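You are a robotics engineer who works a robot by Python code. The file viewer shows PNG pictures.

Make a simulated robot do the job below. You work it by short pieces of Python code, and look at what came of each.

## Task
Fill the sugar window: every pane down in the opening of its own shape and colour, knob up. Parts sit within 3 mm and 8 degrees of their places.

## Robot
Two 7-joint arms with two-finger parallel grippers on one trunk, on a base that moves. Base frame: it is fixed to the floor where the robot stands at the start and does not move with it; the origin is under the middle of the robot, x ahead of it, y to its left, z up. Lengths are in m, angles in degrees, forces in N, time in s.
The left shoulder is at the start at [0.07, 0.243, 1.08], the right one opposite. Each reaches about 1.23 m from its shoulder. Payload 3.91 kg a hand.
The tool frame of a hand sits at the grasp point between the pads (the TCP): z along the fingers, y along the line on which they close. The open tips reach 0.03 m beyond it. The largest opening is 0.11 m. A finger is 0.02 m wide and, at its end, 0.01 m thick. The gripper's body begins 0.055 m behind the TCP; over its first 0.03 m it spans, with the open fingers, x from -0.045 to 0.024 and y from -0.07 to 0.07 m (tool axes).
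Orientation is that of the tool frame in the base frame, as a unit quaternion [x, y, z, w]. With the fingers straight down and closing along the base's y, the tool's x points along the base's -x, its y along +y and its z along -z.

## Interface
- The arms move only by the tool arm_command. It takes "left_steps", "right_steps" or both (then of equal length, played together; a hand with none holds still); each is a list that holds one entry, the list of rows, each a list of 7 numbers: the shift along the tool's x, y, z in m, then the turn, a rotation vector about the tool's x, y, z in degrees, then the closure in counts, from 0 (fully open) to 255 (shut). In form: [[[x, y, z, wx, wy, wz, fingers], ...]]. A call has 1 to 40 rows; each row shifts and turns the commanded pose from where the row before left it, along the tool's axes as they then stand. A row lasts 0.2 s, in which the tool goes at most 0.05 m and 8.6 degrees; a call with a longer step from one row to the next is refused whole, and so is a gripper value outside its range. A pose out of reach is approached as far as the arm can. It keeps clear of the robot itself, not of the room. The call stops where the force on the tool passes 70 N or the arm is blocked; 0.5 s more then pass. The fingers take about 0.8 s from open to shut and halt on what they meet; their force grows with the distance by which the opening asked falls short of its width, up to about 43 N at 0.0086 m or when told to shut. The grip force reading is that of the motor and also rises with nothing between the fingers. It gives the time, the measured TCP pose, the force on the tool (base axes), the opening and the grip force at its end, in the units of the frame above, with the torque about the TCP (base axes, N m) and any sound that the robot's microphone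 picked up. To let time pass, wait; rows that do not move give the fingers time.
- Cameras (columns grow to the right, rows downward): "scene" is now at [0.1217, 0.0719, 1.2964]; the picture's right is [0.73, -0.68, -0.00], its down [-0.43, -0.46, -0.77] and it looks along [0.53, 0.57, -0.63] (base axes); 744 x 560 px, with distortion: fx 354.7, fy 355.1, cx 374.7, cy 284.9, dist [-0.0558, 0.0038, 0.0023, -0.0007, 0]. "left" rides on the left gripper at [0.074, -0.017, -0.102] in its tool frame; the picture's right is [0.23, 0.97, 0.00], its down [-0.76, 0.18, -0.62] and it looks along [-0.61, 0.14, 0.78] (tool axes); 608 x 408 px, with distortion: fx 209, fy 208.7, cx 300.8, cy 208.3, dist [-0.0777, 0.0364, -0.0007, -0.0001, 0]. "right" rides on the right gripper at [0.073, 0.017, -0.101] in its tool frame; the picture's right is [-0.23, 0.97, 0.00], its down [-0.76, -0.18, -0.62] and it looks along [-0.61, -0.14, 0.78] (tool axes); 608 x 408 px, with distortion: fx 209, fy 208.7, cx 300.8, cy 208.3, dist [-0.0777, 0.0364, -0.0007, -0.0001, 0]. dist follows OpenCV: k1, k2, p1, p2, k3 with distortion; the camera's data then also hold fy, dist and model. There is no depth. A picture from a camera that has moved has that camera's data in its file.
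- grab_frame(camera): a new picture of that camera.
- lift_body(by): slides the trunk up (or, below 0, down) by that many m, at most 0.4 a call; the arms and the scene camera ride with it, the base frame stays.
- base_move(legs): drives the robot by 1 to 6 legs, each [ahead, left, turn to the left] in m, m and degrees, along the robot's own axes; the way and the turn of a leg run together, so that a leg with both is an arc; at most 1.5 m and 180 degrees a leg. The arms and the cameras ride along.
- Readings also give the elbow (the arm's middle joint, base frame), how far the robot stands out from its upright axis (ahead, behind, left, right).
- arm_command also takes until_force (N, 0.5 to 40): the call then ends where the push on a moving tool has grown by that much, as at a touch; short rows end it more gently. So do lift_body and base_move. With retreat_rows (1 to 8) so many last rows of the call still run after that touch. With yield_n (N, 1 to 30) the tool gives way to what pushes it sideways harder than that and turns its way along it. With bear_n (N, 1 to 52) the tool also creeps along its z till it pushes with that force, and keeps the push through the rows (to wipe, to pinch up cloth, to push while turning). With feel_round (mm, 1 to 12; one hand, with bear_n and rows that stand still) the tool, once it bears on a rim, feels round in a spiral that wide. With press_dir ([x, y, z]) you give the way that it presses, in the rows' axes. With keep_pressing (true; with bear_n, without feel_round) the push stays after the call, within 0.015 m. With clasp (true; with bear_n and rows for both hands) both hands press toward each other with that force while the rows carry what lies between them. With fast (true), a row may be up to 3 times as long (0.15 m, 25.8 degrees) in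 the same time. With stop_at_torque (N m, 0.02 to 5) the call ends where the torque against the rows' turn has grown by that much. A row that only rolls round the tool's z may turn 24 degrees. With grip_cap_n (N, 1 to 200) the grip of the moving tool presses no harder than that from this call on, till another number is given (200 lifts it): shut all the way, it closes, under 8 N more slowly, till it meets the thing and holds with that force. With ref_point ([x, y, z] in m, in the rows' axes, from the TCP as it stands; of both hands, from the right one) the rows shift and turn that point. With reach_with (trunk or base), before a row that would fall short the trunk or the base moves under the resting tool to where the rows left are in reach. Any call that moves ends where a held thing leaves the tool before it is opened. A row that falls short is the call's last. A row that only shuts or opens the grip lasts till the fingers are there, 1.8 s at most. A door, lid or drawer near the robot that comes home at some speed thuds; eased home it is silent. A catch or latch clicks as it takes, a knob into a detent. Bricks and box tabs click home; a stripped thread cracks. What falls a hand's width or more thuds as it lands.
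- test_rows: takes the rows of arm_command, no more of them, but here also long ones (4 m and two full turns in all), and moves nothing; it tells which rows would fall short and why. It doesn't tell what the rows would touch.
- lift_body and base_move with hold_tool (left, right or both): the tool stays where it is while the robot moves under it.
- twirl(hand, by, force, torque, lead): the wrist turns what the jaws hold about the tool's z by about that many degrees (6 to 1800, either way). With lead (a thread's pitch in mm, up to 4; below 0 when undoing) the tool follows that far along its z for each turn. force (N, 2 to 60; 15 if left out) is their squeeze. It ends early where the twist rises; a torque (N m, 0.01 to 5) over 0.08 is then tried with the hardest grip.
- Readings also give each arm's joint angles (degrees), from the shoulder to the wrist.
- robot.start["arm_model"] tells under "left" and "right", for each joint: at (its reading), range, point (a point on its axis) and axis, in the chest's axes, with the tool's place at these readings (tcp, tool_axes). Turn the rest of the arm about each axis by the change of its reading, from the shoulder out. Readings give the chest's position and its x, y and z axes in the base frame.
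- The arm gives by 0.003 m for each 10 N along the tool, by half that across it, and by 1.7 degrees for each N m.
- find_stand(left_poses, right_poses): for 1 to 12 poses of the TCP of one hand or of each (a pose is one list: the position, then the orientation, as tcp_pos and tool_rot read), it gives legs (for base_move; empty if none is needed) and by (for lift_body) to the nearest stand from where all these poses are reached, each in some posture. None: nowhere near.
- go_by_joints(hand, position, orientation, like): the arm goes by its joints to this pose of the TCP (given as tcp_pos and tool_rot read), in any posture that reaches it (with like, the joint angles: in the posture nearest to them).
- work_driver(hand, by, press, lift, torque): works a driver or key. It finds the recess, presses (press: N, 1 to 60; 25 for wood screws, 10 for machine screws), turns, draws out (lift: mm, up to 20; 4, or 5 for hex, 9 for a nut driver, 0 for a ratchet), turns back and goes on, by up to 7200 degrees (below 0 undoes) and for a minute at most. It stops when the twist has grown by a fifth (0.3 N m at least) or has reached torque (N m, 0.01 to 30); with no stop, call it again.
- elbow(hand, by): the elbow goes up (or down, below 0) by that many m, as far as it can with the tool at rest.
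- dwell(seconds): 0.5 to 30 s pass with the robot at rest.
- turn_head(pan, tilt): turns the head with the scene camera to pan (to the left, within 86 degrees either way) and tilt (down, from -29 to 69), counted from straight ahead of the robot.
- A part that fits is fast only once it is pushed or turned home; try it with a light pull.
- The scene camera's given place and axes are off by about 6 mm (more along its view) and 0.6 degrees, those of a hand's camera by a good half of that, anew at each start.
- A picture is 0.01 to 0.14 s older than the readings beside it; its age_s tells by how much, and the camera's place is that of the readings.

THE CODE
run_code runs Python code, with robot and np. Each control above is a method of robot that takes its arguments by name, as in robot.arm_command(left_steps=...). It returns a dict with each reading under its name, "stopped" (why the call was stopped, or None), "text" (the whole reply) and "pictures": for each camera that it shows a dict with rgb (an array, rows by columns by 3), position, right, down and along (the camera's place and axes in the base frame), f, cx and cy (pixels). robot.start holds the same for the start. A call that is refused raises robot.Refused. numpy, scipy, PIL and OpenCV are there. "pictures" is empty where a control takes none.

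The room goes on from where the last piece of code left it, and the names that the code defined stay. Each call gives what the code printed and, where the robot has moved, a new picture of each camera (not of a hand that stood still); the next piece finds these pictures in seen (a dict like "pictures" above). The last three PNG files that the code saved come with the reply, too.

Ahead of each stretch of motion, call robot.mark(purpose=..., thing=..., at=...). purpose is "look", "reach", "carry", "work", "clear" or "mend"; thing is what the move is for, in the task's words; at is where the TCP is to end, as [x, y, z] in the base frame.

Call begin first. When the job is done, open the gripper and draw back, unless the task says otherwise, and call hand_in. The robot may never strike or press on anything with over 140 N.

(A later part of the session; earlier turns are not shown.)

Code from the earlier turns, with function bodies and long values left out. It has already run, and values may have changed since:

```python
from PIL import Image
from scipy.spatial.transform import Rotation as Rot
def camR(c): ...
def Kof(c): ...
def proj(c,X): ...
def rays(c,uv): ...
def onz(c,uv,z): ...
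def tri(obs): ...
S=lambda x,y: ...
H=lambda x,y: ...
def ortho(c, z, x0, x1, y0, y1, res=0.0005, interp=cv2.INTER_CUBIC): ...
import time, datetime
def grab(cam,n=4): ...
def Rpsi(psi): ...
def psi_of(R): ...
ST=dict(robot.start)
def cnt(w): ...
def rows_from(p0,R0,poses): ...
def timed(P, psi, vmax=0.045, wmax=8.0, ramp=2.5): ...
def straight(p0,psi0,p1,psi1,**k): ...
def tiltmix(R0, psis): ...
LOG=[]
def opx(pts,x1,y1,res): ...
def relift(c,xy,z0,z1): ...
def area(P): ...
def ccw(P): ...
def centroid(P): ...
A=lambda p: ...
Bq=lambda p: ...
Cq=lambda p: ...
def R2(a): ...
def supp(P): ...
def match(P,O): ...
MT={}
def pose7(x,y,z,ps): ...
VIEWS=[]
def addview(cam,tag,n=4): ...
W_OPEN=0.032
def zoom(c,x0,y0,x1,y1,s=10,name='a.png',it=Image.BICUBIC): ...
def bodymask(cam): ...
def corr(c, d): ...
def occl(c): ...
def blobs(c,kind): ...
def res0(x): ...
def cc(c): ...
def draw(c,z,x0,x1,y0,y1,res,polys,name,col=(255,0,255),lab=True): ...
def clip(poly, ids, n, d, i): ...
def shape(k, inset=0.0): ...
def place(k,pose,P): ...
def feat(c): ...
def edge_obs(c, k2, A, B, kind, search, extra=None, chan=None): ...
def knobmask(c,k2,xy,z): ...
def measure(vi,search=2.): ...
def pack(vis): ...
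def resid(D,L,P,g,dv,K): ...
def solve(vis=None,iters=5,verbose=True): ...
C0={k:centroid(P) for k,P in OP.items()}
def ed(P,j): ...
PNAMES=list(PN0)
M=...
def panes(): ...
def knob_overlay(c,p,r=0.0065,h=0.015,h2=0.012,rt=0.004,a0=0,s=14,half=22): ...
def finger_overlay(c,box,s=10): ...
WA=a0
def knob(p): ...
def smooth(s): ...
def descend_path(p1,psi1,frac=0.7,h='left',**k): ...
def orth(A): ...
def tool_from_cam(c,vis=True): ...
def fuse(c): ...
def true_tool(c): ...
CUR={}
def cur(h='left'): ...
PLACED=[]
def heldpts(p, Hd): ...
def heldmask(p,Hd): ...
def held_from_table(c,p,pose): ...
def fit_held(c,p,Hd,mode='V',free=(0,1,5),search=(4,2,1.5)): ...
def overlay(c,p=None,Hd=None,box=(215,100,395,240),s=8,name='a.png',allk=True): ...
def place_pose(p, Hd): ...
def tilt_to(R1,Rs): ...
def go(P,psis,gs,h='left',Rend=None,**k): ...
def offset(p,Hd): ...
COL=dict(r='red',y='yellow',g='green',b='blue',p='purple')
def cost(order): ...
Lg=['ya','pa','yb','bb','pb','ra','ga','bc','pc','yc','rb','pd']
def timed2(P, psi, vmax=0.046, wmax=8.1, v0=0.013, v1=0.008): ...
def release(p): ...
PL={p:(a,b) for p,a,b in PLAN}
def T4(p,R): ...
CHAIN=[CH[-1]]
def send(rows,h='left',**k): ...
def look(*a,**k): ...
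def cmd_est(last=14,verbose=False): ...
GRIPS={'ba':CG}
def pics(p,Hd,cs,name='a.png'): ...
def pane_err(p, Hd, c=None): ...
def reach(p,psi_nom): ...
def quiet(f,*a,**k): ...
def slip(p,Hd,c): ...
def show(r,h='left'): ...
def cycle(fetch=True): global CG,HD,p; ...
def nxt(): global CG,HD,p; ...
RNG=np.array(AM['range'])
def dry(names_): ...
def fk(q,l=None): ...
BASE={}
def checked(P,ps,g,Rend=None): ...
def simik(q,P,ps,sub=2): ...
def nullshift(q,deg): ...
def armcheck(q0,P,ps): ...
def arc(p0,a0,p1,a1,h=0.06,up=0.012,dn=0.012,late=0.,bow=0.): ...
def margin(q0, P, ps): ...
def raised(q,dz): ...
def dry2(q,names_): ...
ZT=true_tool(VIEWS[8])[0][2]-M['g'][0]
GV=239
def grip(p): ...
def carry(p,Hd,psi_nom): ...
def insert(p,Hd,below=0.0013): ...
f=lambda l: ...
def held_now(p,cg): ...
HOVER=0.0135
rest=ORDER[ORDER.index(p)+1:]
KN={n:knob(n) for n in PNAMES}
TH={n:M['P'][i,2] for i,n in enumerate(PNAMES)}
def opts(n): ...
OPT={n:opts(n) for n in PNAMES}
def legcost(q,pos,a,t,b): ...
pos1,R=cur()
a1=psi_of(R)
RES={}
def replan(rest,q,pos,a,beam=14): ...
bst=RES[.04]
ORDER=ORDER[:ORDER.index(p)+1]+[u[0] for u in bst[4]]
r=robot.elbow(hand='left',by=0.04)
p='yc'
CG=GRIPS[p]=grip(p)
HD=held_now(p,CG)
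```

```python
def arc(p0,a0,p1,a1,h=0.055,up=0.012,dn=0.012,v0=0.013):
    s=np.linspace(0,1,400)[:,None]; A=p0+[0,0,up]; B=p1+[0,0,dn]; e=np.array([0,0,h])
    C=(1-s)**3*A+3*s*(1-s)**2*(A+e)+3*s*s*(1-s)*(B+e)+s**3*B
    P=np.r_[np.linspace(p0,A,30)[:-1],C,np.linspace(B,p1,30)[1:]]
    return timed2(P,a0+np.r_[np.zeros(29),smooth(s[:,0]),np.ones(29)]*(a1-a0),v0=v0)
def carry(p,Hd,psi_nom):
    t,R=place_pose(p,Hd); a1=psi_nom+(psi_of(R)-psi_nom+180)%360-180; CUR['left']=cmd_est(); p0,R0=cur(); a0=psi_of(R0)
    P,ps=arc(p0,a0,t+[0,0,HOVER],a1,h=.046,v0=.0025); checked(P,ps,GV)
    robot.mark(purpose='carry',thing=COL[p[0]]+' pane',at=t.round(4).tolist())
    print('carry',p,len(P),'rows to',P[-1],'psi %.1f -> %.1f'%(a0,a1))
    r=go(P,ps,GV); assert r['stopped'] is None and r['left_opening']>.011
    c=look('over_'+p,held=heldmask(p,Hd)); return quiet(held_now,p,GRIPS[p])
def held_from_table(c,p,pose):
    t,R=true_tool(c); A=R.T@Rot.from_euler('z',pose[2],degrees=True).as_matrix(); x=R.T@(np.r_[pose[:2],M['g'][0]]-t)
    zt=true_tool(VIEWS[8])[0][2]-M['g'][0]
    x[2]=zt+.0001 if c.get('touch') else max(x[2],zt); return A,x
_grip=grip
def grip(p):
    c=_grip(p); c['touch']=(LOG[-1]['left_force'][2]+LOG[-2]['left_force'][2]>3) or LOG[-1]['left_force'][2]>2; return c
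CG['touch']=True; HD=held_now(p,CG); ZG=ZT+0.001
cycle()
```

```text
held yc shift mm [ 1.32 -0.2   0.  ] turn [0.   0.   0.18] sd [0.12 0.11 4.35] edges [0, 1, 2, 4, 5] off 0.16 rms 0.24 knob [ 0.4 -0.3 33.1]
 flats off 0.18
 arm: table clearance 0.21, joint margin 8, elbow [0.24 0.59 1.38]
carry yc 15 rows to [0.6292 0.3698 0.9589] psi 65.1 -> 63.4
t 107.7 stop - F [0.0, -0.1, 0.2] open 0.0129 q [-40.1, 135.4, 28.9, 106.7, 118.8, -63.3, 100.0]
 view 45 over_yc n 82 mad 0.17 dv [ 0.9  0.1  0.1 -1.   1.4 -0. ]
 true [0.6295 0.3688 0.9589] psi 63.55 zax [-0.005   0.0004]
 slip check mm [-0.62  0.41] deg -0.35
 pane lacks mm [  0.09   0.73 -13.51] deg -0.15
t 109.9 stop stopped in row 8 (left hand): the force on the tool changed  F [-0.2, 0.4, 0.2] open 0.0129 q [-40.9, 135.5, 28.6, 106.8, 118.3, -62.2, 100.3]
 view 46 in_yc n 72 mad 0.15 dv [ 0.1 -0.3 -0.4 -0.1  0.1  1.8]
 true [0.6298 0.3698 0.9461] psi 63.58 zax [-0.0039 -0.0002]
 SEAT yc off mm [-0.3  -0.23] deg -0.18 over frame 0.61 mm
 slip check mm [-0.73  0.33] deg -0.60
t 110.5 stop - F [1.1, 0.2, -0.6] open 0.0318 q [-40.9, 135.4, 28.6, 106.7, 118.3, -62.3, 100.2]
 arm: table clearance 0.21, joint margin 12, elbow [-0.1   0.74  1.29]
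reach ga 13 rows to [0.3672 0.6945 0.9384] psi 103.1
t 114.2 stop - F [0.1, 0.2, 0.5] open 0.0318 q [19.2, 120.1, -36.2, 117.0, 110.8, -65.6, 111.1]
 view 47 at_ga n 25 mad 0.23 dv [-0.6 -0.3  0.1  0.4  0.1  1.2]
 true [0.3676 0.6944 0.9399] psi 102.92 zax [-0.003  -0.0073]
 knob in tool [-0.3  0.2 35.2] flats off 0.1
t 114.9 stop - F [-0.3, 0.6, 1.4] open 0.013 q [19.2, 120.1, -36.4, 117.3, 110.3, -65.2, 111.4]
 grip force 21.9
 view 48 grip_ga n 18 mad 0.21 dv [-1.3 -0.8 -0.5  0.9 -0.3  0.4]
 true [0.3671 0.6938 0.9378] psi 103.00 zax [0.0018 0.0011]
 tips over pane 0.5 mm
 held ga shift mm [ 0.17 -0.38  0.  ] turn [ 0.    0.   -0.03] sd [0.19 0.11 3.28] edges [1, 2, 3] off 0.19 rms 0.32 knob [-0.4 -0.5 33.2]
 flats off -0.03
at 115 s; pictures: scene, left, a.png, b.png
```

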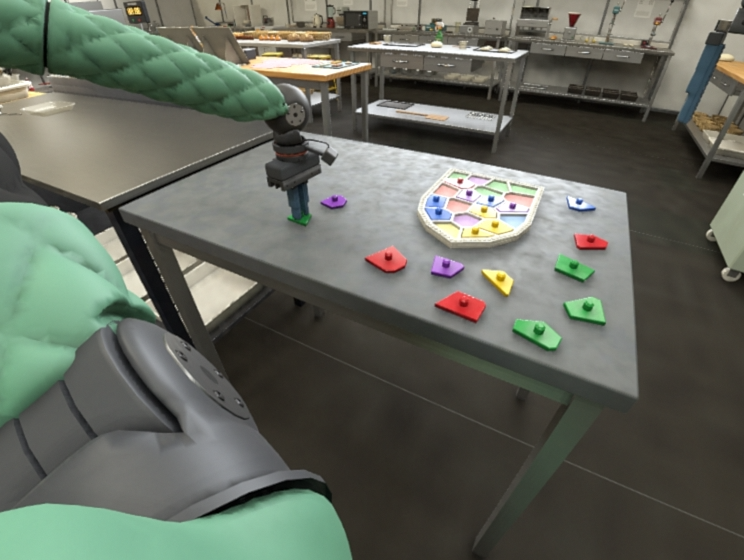

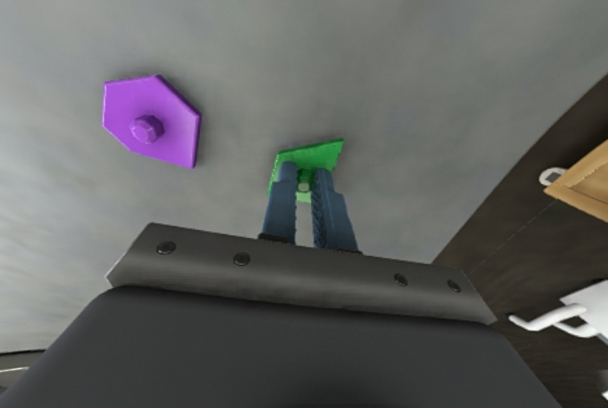

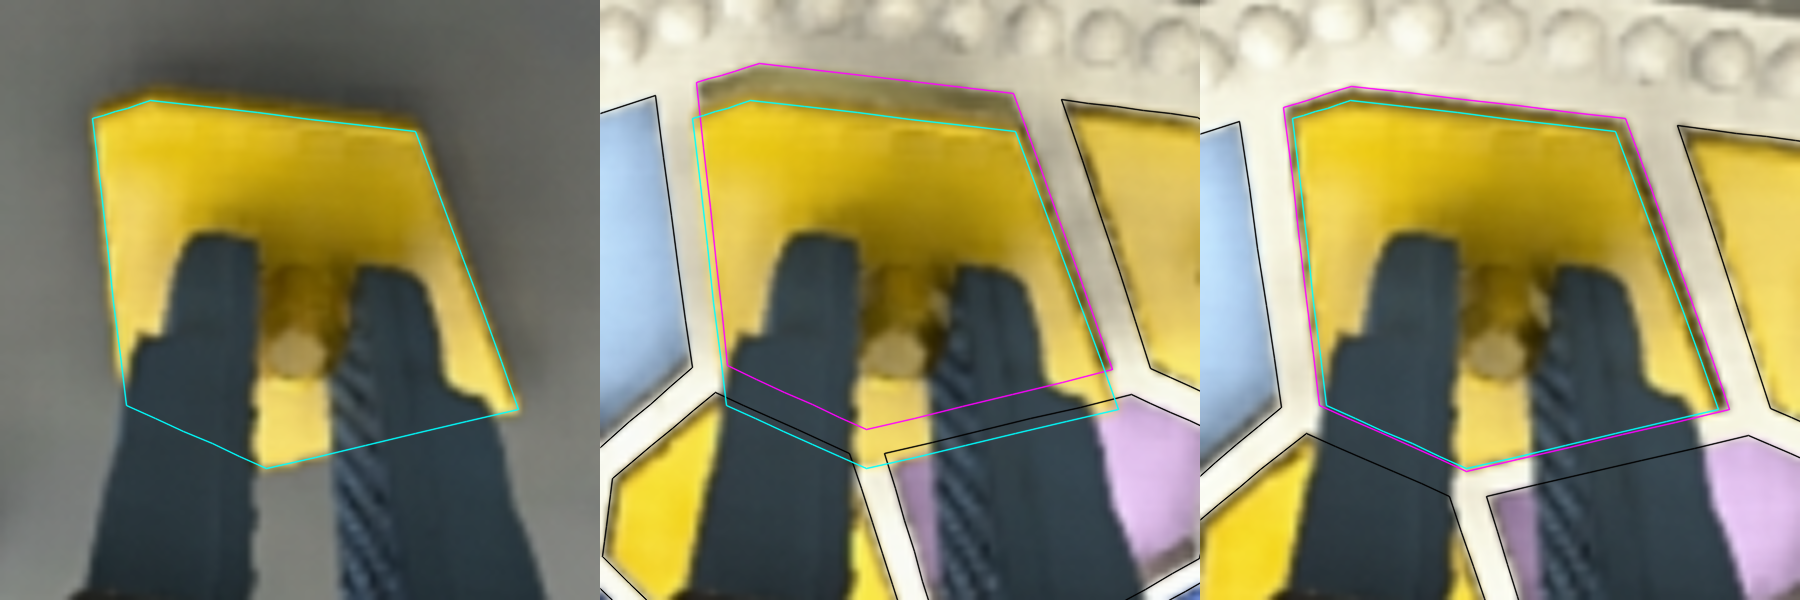

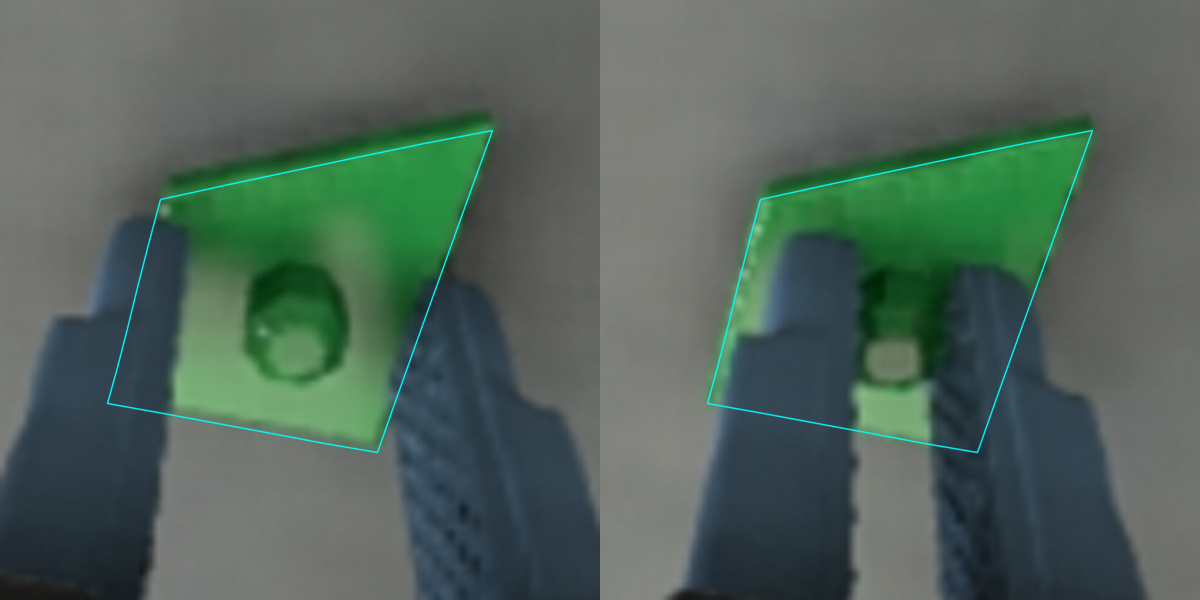

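```python
W_REL=0.020
def release(p):
    keep=cur(); robot.mark(purpose='clear',thing=COL[p[0]]+' pane',at=keep[0].round(4).tolist())
    r=send([[0,0,0,0,0,0,cnt(W_REL)]]); CUR['left']=keep; PLACED.append(p)
    assert r['left_opening']>0.0175
def reach(p,psi_nom):
    CUR['left']=cmd_est(); i=PNAMES.index(p); a1=WA+M['P'][i,2]; a1+=45*round((psi_nom-a1)/45)
    t=np.r_[knob(p),M['g'][0]+ZG]; p0,R0=cur(); P,ps=arc(p0,psi_of(R0),t,a1,up=.015,dn=0.016,h=.05,v0=.010); checked(P,ps,cnt(W_OPEN))
    robot.mark(purpose='reach',thing=COL[p[0]]+' pane',at=t.round(4).tolist()); print('reach',p,len(P),'rows to',t,'psi %.1f'%a1)
    gs=[cnt(W_OPEN)]*len(P)
    if ST['left_opening']<.025: gs[0]=cnt(W_REL)
    r=go(P,ps,gs); assert r['stopped'] is None
    c=look('at_'+p); t,R=cur(); kn=R.T@(np.r_[knob(p),M['g'][0]]-t)*1e3; da=(WA+M['P'][i,2]-psi_of(R)+22.5)%45-22.5
    print(' knob in tool',kn.round(1),'flats off %.1f'%da); return kn,da
cycle()
```

```text
arm: table clearance 0.21, joint margin 8, elbow [0.31 0.6  1.27]
carry ga 16 rows to [0.796  0.585  0.9589] psi 103.1 -> 18.2
t 118.7 stop - F [-0.3, 0.3, -0.4] open 0.0129 q [-55.4, 135.2, 34.1, 69.1, 123.9, -72.8, 25.4]
 view 49 over_ga n 90 mad 0.12 dv [-0.4  0.7  0.2 -0.3  0.1  0.3]
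 true [0.7959 0.5835 0.9591] psi 18.10 zax [ 0.002  -0.0006]
 slip check mm [-1.56  0.26] deg -0.63
 pane lacks mm [  0.04   1.39 -13.67] deg 0.08
CHECK
at 119 s; pictures: scene, left, a.png
```

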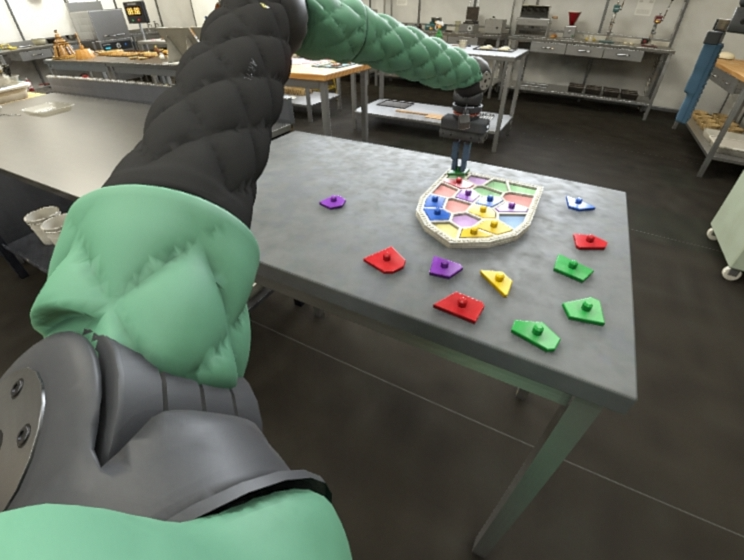

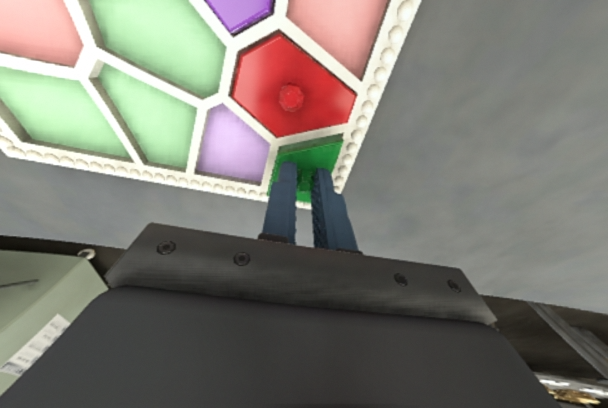

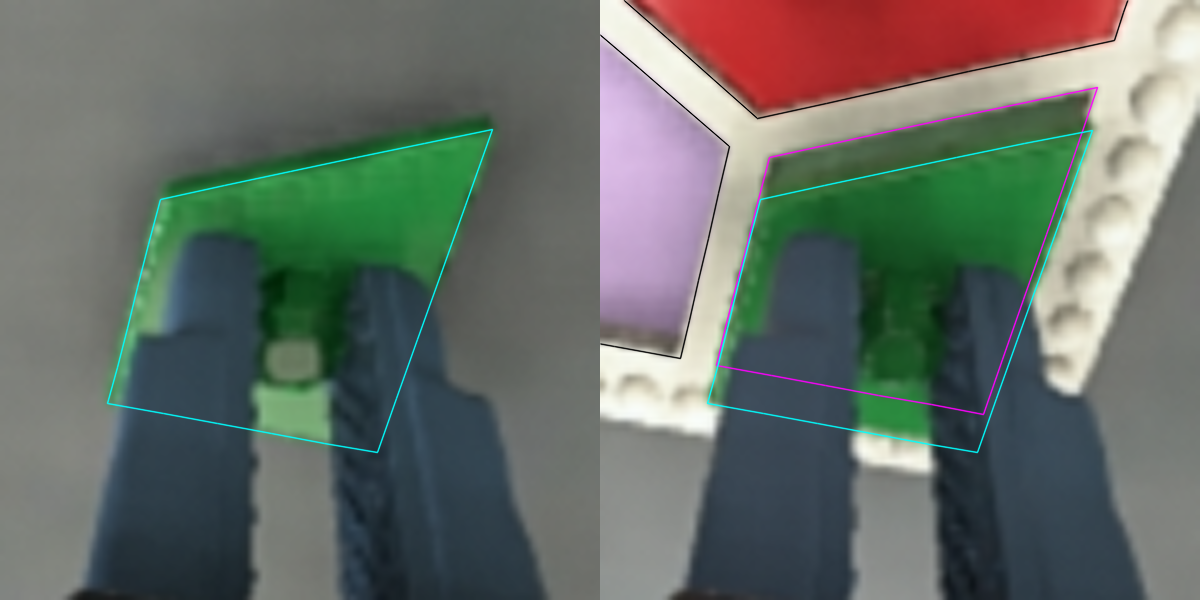

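```python
def slip(p,Hd,c):
    Hg=(Hd[0],Hd[1]-[0,0,GRIPS[p].get('dz',0)])
    a=quiet(fit_held,GRIPS[p],p,Hg,'C',pri=(2,2,1,30,30,50))[0]; b=quiet(fit_held,c,p,Hd,'C',pri=(2,2,1,30,30,50))[0]
    d=((b[1]-Hd[1])-(a[1]-Hg[1]))[:2]*1e3; t=np.degrees(Rot.from_matrix(b[0]@a[0].T).as_rotvec()[2]); print(' slip check mm',d.round(2),'deg %.2f'%t)
    return d[0]>0.8 or np.linalg.norm(d)>2.2 or abs(t)>2.5
def finish(fetch=True):
    global HD
    co=VIEWS[-1]; HD,ok=insert(p,HD); pics(p,HD,[CG,co,VIEWS[-1]]); bad=slip(p,HD,VIEWS[-1])
    if not ok or bad: print('NOT SEATED / CHECK'); return
    if fetch: nxt()
def cycle(fetch=True):
    global HD
    HD=carry(p,HD,PL[p][1]); co=VIEWS[-1]; bad=slip(p,HD,co); d,da=pane_err(p,HD); print(' pane lacks mm',(d*1e3).round(2),'deg %.2f'%da)
    if bad: pics(p,HD,[CG,co]); print('CHECK'); return
    finish(fetch)
finish()
```

```text
t 120.6 stop stopped in row 7 (left hand): the force on the tool changed  F [0.3, -0.1, -0.6] open 0.0129 q [-56.3, 135.1, 34.2, 68.8, 123.9, -72.3, 25.1]
 view 50 in_ga n 89 mad 0.10 dv [-0.6  0.1  0.3 -0.3 -0.3  0.7]
 true [0.7967 0.5854 0.9472] psi 18.13 zax [-0.0008 -0.0012]
 SEAT ga off mm [-0.76 -0.43] deg 0.05 over frame 1.76 mm
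 slip check mm [-1.34 -0.13] deg 0.50
NOT SEATED / CHECK
at 121 s; pictures: scene, left, a.png
```

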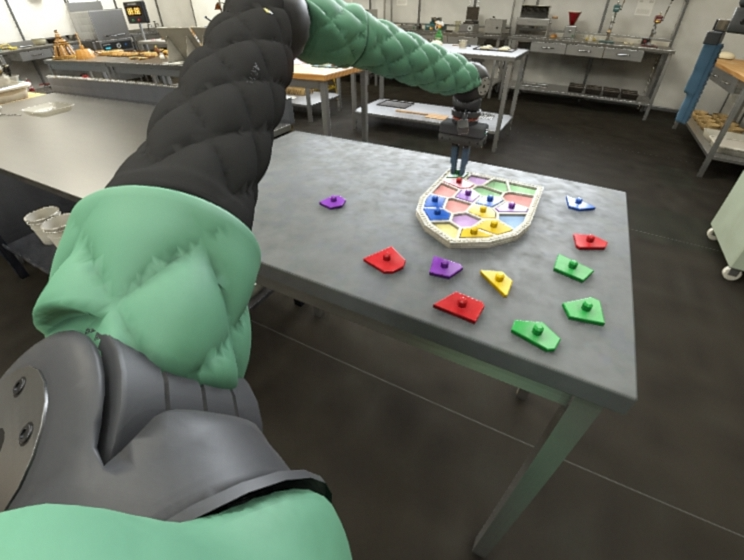

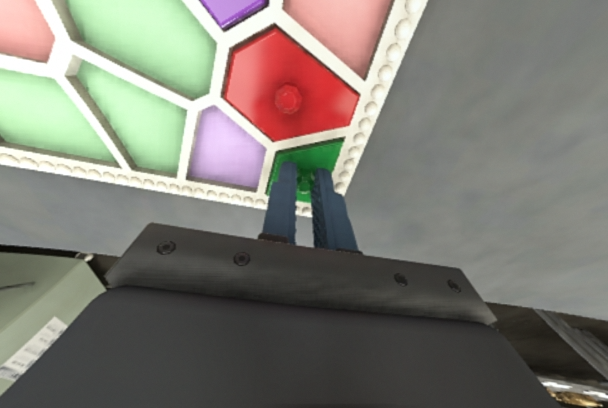

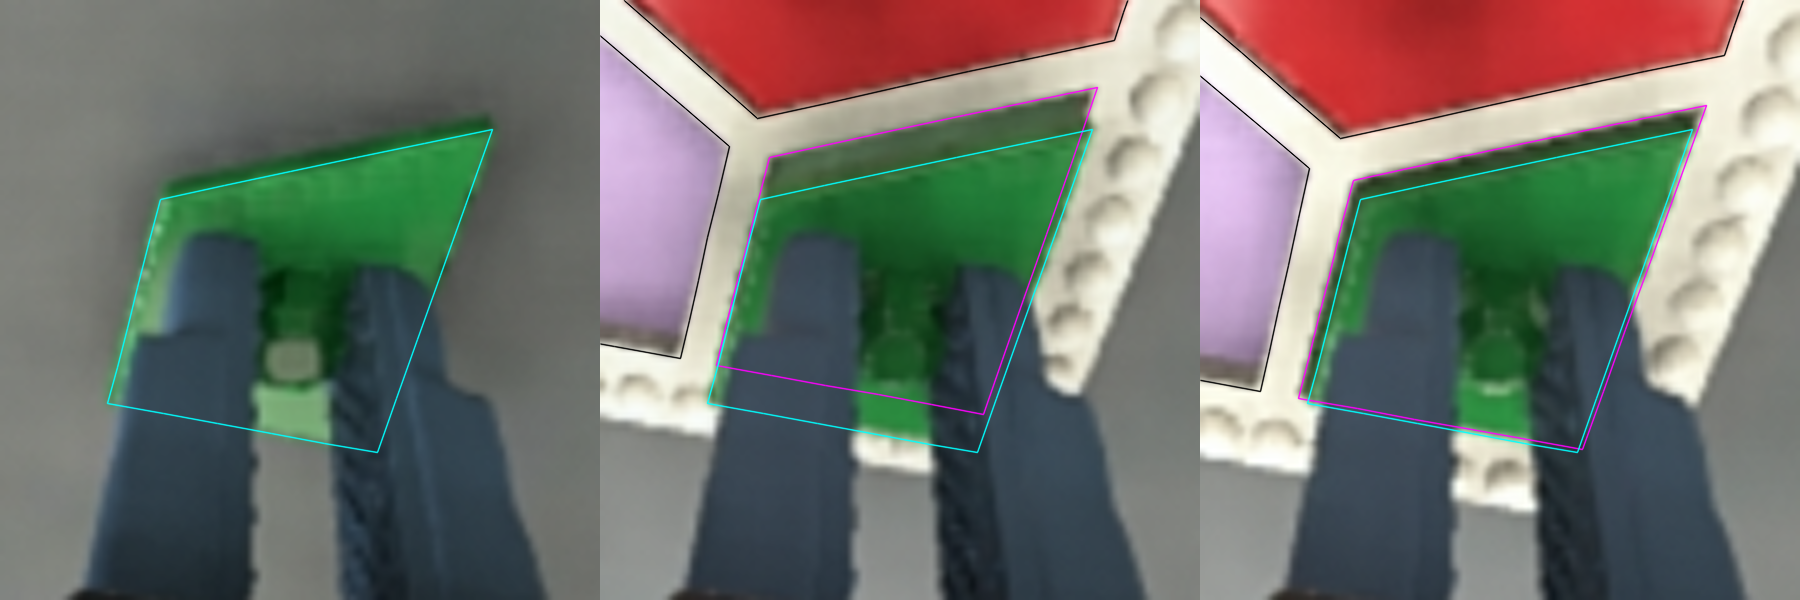

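```python
ci=VIEWS[-1]; release(p); c=look('rel_'+p,4,held=heldmask(p,HD))
k=MT[p][0]; Hflush=lambda c,k:(true_tool(c)[1].T,true_tool(c)[1].T@(np.r_[C0[k],M['g'][1]]-true_tool(c)[0]))
Image.fromarray(np.hstack([overlay(ci,p,HD,(255,125,360,225),8,None),overlay(c,p,Hflush(c,k),(255,125,360,225),8,None)])).save('a.png')
for x in(ci,c): print(x['rgbf'][140:158,308:311,1].mean(1).round(),x['rgbf'][196:206,298:301,0].mean(1).round())
```

```text
t 122.0 stop - F [-0.2, -0.4, -0.1] open 0.0201 q [-56.3, 135.1, 34.2, 68.9, 123.9, -72.4, 25.1]
 view 51 rel_ga n 88 mad 0.10 dv [ 0.2 -0.8 -0.2  0.9  0.7  0.4]
 true [0.796  0.5855 0.948 ] psi 18.12 zax [-0.0006 -0.0021]
[215. 216. 214. 153.  89.  73.  78.  83.  99. 115. 112. 114. 116. 115. 113. 113. 110. 108.] [ 47.  48.  47.  54.  94. 161. 223. 237. 237. 231.]
[221. 221. 220. 181. 123.  71.  71.  92. 110. 121. 125. 125. 124. 122. 118. 116. 113. 110.] [ 47.  48.  52.  85. 163. 222. 241. 242. 241. 235.]
at 122 s; pictures: scene, left, a.png
```

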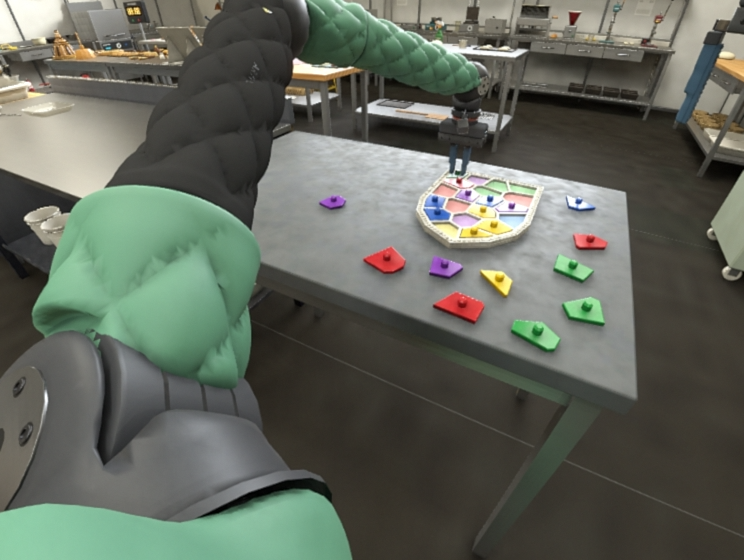

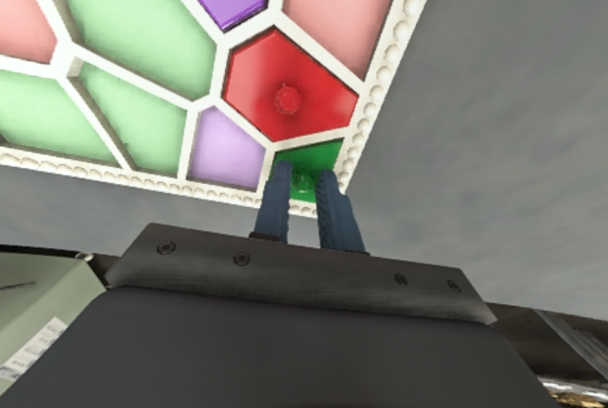

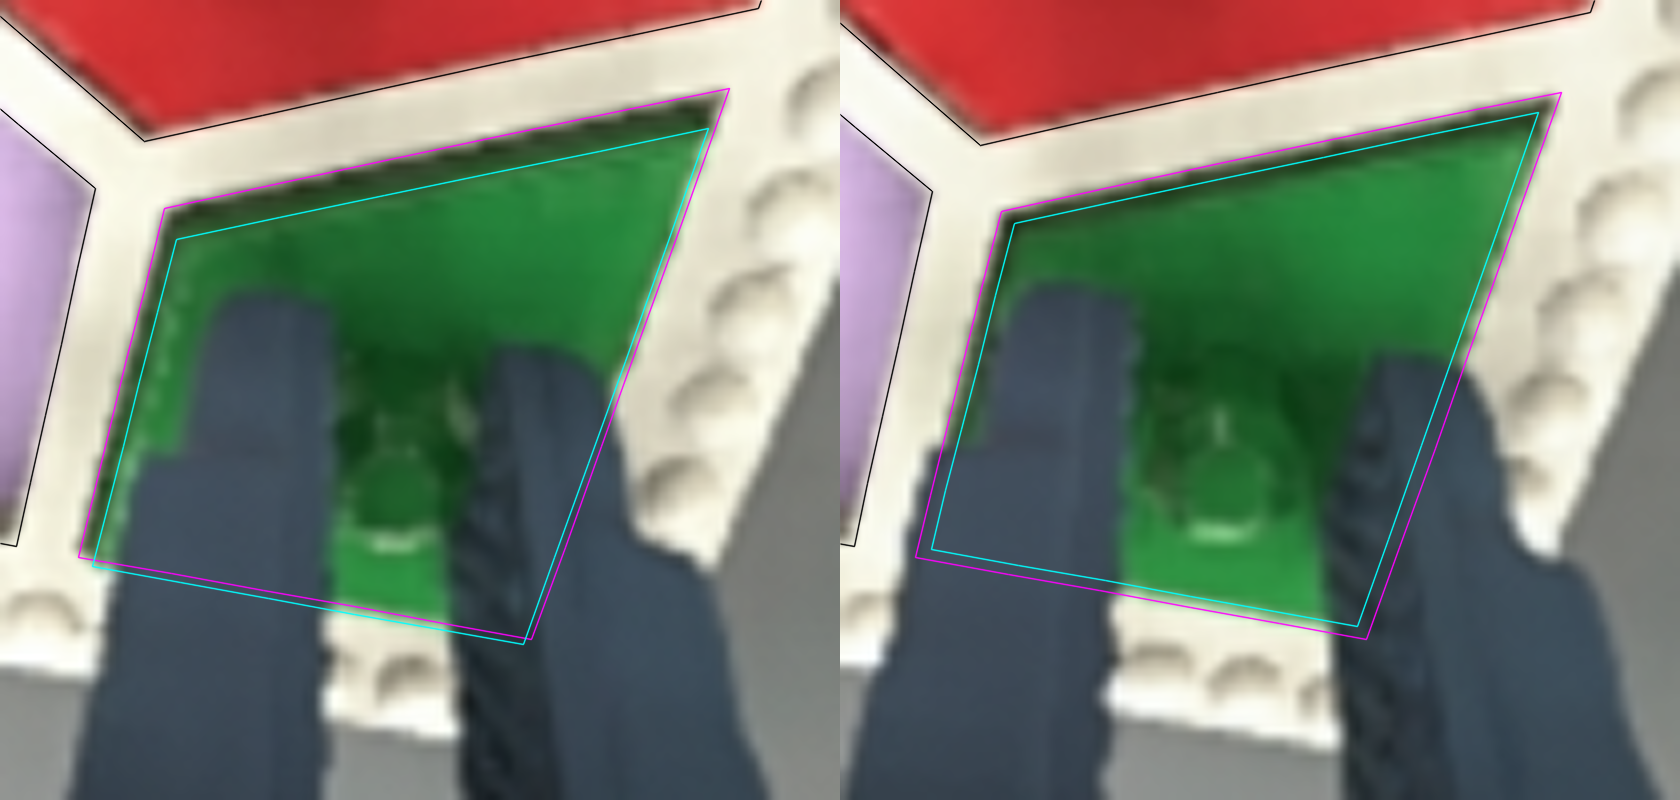

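```python
def fetch_next():
    global p,HD,CG
    p=ORDER[ORDER.index(p)+1]; reach(p,PL[p][0]); CG=GRIPS[p]=grip(p); HD=held_now(p,CG); pics(p,HD,[VIEWS[-2],CG],'b.png')
fetch_next()
dry2(ST['left_joint angles'],ORDER[ORDER.index(p):ORDER.index(p)+3])
```

```text
arm: table clearance 0.21, joint margin 9, elbow [-0.    0.74  1.29]
reach pb 15 rows to [0.4693 0.7022 0.9383] psi 111.9
t 125.5 stop - F [-0.7, -0.2, -0.1] open 0.0322 q [0.5, 114.5, -15.8, 106.5, 110.4, -69.2, 120.8]
 view 52 at_pb n 11 mad 0.27 dv [-0.1  0.8  0.3 -0.5 -0.1 -0.1]
 true [0.4682 0.7035 0.9399] psi 111.62 zax [ 0.0036 -0.0007]
 knob in tool [ 1.5 -0.4 35.3] flats off 0.3
t 126.6 stop - F [0.4, -0.9, -0.9] open 0.0129 q [0.1, 114.4, -15.3, 106.2, 110.5, -69.4, 121.1]
 grip force 25.6
 true [0.4699 0.7026 0.9396] psi 111.98 zax [-0.0006 -0.0039]
 tips over pane 2.3 mm
 held pb shift mm [ 0.37 -0.13  0.  ] turn [0.   0.   0.54] sd [0.11 0.12 7.95] edges [0, 1, 2, 3, 4, 5] off 0.27 rms 0.48 knob [ 0.5 -0.2 35. ]
 flats off 0.54
pb1 m20 q2 113-125 | pd0 m20 q2 125-129 | pd1 m20 q2 127-137 | rb0 m20 q2 110-136 | rb1 m20 q2 110-139
at 127 s; pictures: scene, left, b.png
```

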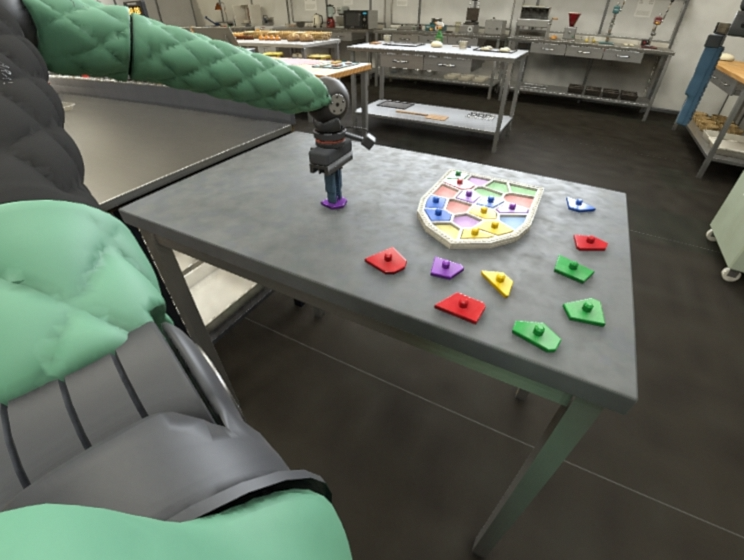

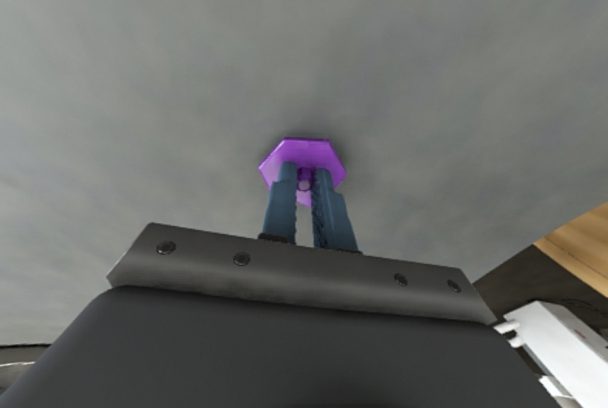

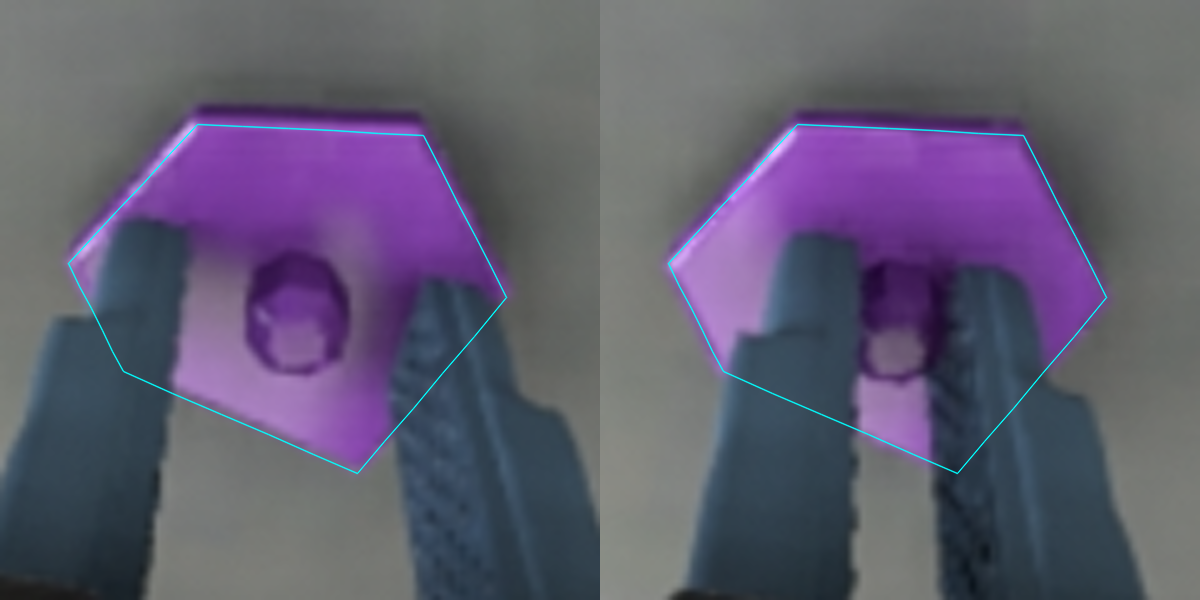

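```python
def arc(p0,a0,p1,a1,h=0.055,up=0.012,dn=0.012,v0=0.013,early=1.):
    s=np.linspace(0,1,600)[:,None]; A=p0+[0,0,up]; B=p1+[0,0,dn]; e=np.array([0,0,h])
    C=(1-s)**3*A+3*s*(1-s)**2*(A+e)+3*s*s*(1-s)*(B+e)+s**3*B
    P=np.r_[np.linspace(p0,A,30)[:-1],C,np.linspace(B,p1,30)[1:]]
    u=1-(1-smooth(s[:,0]))**early
    return timed2(P,a0+np.r_[np.zeros(29),u,np.ones(29)]*(a1-a0),v0=v0)
def carry(p,Hd,psi_nom):
    t,R=place_pose(p,Hd); a1=psi_nom+(psi_of(R)-psi_nom+180)%360-180; CUR['left']=cmd_est(); p0,R0=cur(); a0=psi_of(R0)
    P,ps=arc(p0,a0,t+[0,0,HOVER],a1,h=.046,v0=.0025,early=float(np.clip(abs(a1-a0)/70,1,2.5))); checked(P,ps,GV)
    robot.mark(purpose='carry',thing=COL[p[0]]+' pane',at=t.round(4).tolist())
    print('carry',p,len(P),'rows to',P[-1],'psi %.1f -> %.1f'%(a0,a1))
    r=go(P,ps,GV); assert r['stopped'] is None and r['left_opening']>.011
    c=look('over_'+p,held=heldmask(p,Hd)); return quiet(held_now,p,GRIPS[p])
def held_from_table(c,p,pose):
    t,R=true_tool(c); A=R.T@Rot.from_euler('z',pose[2],degrees=True).as_matrix(); x=R.T@(np.r_[pose[:2],M['g'][0]]-t)
    zt=true_tool(VIEWS[8])[0][2]-M['g'][0]
    if 'zpred' in c and len(c.get('obs',()))<40: x[2]=.4*x[2]+.6*c['zpred']
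    x[2]=zt+.0001 if c.get('touch') else max(x[2],zt); return A,x
def grip(p):
    t,R=cur(); z=(R.T@(np.r_[knob(p),M['g'][0]]-t))[2]; zp=z-(1.15*.9*(z-ZG) if z-ZG>.0007 else 0)
    c=_grip(p); c['zpred']=zp; c['touch']=(LOG[-1]['left_force'][2]+LOG[-2]['left_force'][2]>3) or LOG[-1]['left_force'][2]>2; return c
CG['zpred']=.0336; HD=held_now(p,CG)
cycle()
```

```text
held pb shift mm [ 0.79 -0.2   0.  ] turn [0.   0.   0.59] sd [0.11 0.15 8.3 ] edges [0, 1, 2, 3, 4, 5] off 0.10 rms 0.49 knob [ 0.9 -0.3 34.2]
 flats off 0.59
 arm: table clearance 0.21, joint margin 20, elbow [0.2  0.66 1.32]
carry pb 28 rows to [0.612  0.4273 0.9598] psi 111.9 -> -71.2
t 132.7 stop - F [-0.8, 0.1, 0.0] open 0.0129 q [-39.7, 127.0, 30.8, 107.0, 113.6, -68.5, -36.7]
 view 54 over_pb n 223 mad 0.13 dv [ 0.1  0.6 -0.  -0.4 -0.5  0.5]
 true [0.6138 0.4269 0.9604] psi -71.21 zax [-0.0032 -0.0078]
 slip check mm [-0.05  0.73] deg -0.81
 pane lacks mm [ -1.67   0.8  -14.04] deg -0.00
t 134.8 stop - F [-0.2, -0.8, 3.5] open 0.0129 q [-40.4, 126.8, 30.3, 107.6, 112.7, -67.4, -36.3]
 view 55 in_pb n 204 mad 0.11 dv [ 0.1  0.4  0.3 -1.   0.   1. ]
 true [0.6109 0.4278 0.9463] psi -71.19 zax [-0.0021 -0.0061]
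 SEAT pb off mm [ 1.13 -0.17] deg -0.02 over frame -0.05 mm
 slip check mm [-0.52  1.03] deg -0.66
t 135.6 stop - F [-0.8, -0.1, 1.6] open 0.02 q [-40.4, 126.8, 30.3, 107.6, 112.7, -67.3, -36.2]
 arm: table clearance 0.21, joint margin 12, elbow [0.14 0.62 1.43]
reach pd 16 rows to [0.4532 0.3597 0.9384] psi 30.7
t 139.9 stop - F [-1.1, 0.0, 0.8] open 0.0322 q [-23.1, 132.2, 13.5, 130.3, 113.0, -55.0, 77.5]
 view 56 at_pd n 62 mad 0.32 dv [-1.  -0.3  0.1  1.  -0.6  0.1]
 true [0.4537 0.3592 0.9391] psi 30.52 zax [ 0.0001 -0.0024]
 knob in tool [ 0.2  0.8 34.3] flats off 0.0
t 141.1 stop - F [-0.5, 0.6, 0.8] open 0.0126 q [-23.2, 132.3, 13.6, 130.2, 113.1, -55.1, 77.5]
 grip force 25.9
 view 57 grip_pd n 53 mad 0.29 dv [-0.9 -0.2  0.   1.  -0.6 -0.4]
 true [0.4539 0.3592 0.9393] psi 30.54 zax [-0.0014 -0.0013]
 tips over pane 1.8 mm
 held pd shift mm [ 0.37 -0.06  0.  ] turn [ 0.    0.   -0.03] sd [0.12 0.1  3.36] edges [0, 1, 2, 3, 4] off 0.42 rms 0.43 knob [ 0.7 -0.2 34.6]
 flats off -0.03
at 141 s; pictures: scene, left, a.png, b.png
```

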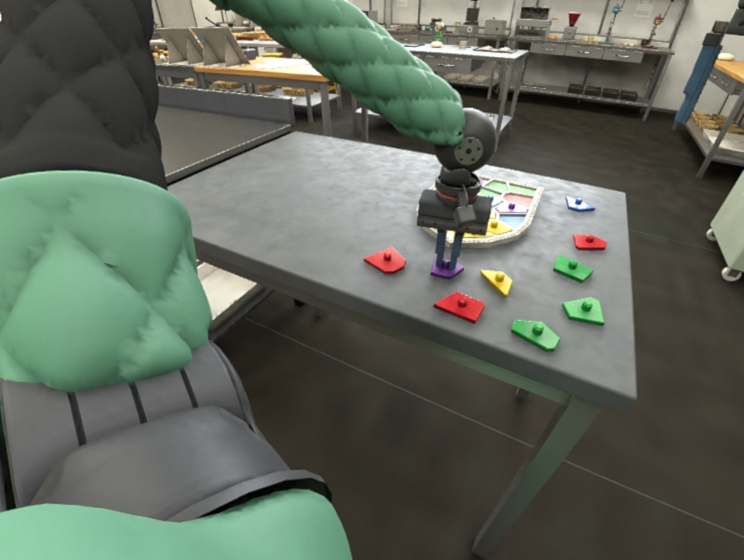

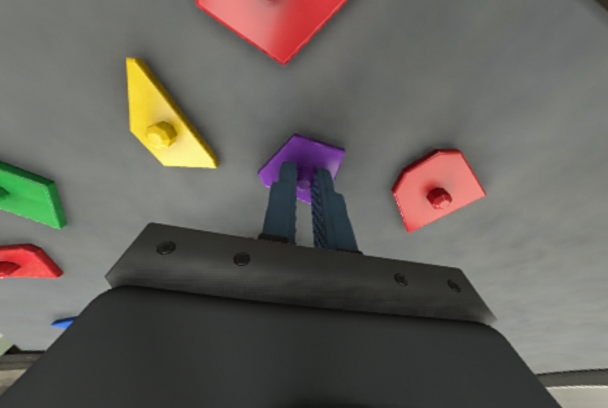

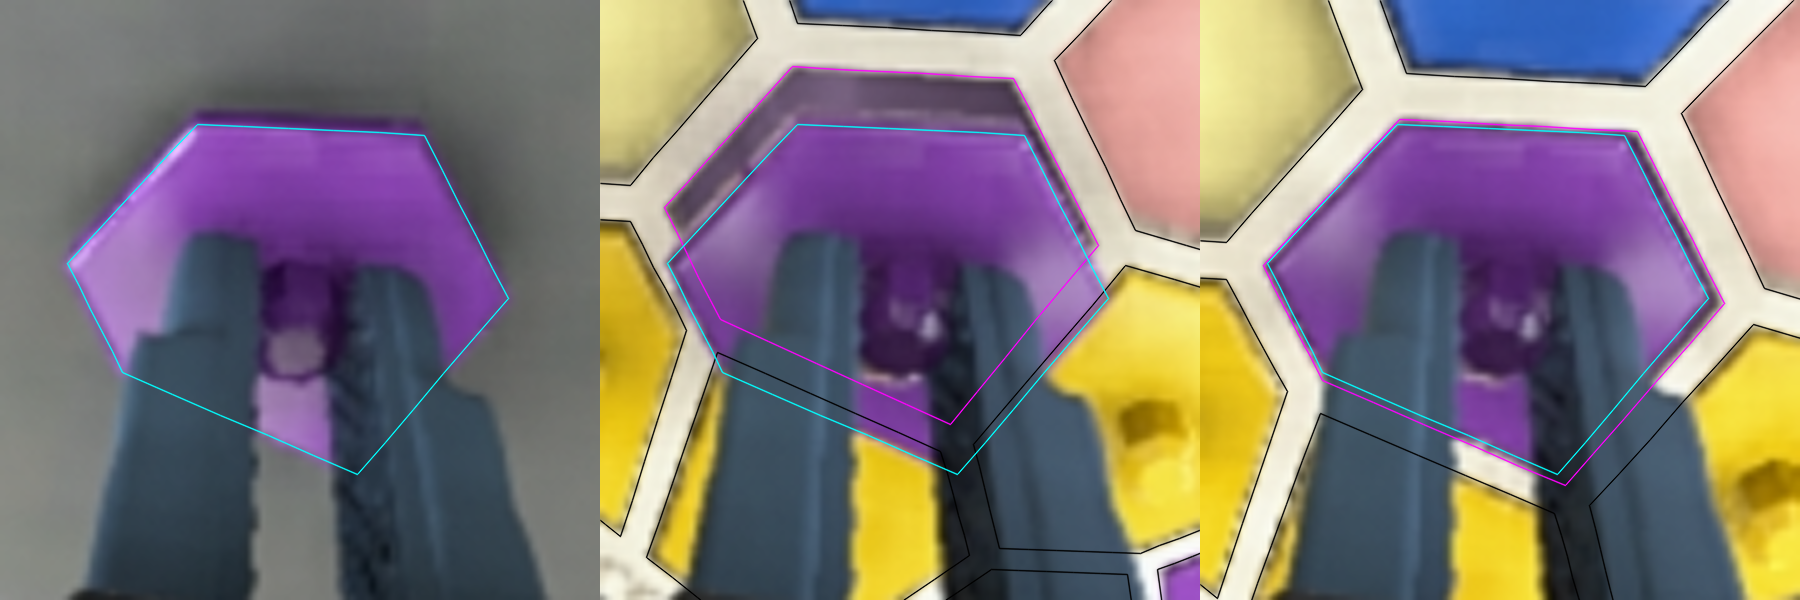

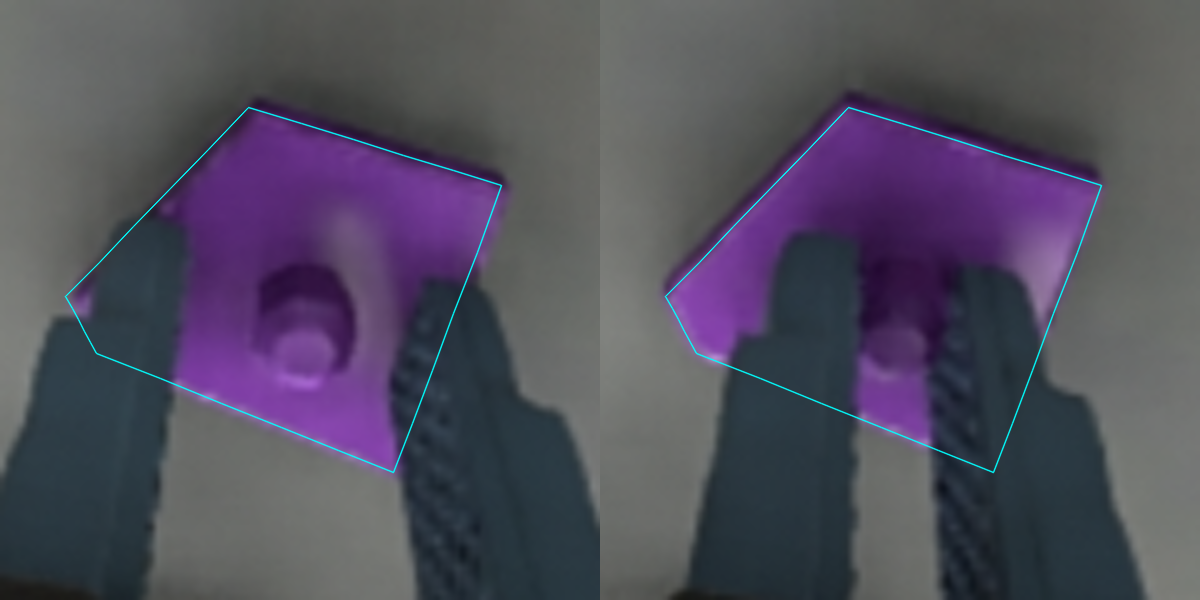

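```python
def insert(p,Hd,below=0.0013):
    d,da=pane_err(p,Hd); assert np.linalg.norm(d[:2])<.005 and abs(da)<3,(d,da)
    if abs(da)<.45: da=0
    big=np.linalg.norm(d[:2])>.0015
    d[:2]*=1-min(.48,.0011/max(1e-6,np.linalg.norm(d[:2])))   # the arm takes up part of its own lag on the slow way down
    p0,R0=cmd_est(); dz=-d[2]; n=int(np.ceil((dz-0.001)/0.0027))
    zs=list(-np.linspace(0,dz-0.001,n+1)[1:])+[-dz+0.001-(0.001+below)*f for f in(.55,1)]
    if big and dz<.012: zs=[-.0005]+zs
    Rz=Rot.from_euler('z',da,degrees=True).as_matrix()
    r=send(rows_from(p0,R0,[(p0+[d[0],d[1],z],Rz@R0,GV) for z in zs]),until_force=3.5)
    c=look('in_'+p,held=heldmask(p,Hd)); Hd=quiet(held_now,p,GRIPS[p]); d,da=pane_err(p,Hd)
    if r['stopped']:
        back=cur()[0][2]-0.0004-(p0[2]+zs[-1]); CHAIN[0]=CHAIN[0]@T4([0,0,-max(back,0)],np.eye(3)); c['ch']=CHAIN[0].copy()
    print(' SEAT',p,'off mm',(d[:2]*1e3).round(2),'deg %.2f'%da,'over frame %.2f mm'%(-d[2]*1e3))
    return Hd,-d[2]<0.0012
cycle()
```

```text
arm: table clearance 0.21, joint margin 6, elbow [0.33 0.59 1.26]
carry pd 18 rows to [0.8133 0.5305 0.9604] psi 30.7 -> -71.8
t 145.2 stop - F [0.1, 0.2, -1.0] open 0.0126 q [-58.7, 136.5, 41.1, 69.5, 120.5, -74.7, -59.8]
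 view 58 over_pd n 149 mad 0.14 dv [ 0.3  0.3 -1.  -0.2  0.   0.1]
 true [0.8137 0.5298 0.9611] psi -71.97 zax [ 0.0035 -0.0017]
 slip check mm [ 0.27 -0.03] deg 0.60
 pane lacks mm [ -0.54   0.77 -14.32] deg 0.14
t 147.0 stop stopped in row 7 (left hand): the force on the tool changed  F [0.2, -0.4, 1.4] open 0.0126 q [-59.6, 136.4, 41.0, 69.5, 120.3, -73.9, -59.7]
 view 59 in_pd n 140 mad 0.15 dv [ 0.6  0.6  0.3  0.3 -0.1  0.2]
 true [0.8139 0.53   0.9475] psi -71.90 zax [ 0.0024 -0.0013]
 SEAT pd off mm [-0.7   0.57] deg 0.08 over frame 0.68 mm
 slip check mm [0.09 0.06] deg 0.43
t 148.1 stop - F [0.4, 0.7, 0.1] open 0.0199 q [-59.5, 136.3, 41.0, 69.6, 120.3, -74.0, -59.7]
 arm: table clearance 0.21, joint margin 6, elbow [0.02 0.73 1.31]
reach rb 17 rows to [0.3935 0.4468 0.9386] psi 38.9
t 152.6 stop - F [-0.2, 0.1, -0.3] open 0.0321 q [-6.3, 116.7, -0.1, 133.8, 105.1, -66.7, 81.1]
 view 60 at_rb n 58 mad 0.21 dv [-0.  -0.5  0.3  0.4  0.2 -0.3]
 true [0.3939 0.4451 0.9384] psi 38.97 zax [ 0.0022 -0.0035]
 knob in tool [-0.7  1.7 33.6] flats off -0.2
t 155.0 stop - F [0.2, -0.1, 0.5] open 0.013 q [-6.0, 116.6, -0.2, 133.9, 105.2, -66.8, 81.0]
 grip force 25.4
 view 61 grip_rb n 54 mad 0.18 dv [ 0.1 -0.8  0.4 -0.5 -0.  -0.2]
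 true [0.3928 0.4454 0.9386] psi 38.93 zax [ 0.0008 -0.0055]
 tips over pane 1.1 mm
 held rb shift mm [ 1.36 -0.04  0.  ] turn [0.   0.   0.02] sd [0.12 0.07 3.26] edges [0, 1, 2, 3, 4, 5] off -0.06 rms 0.49 knob [-0.1 -0.1 33.8]
 flats off 0.02
at 155 s; pictures: scene, left, a.png, b.png
```

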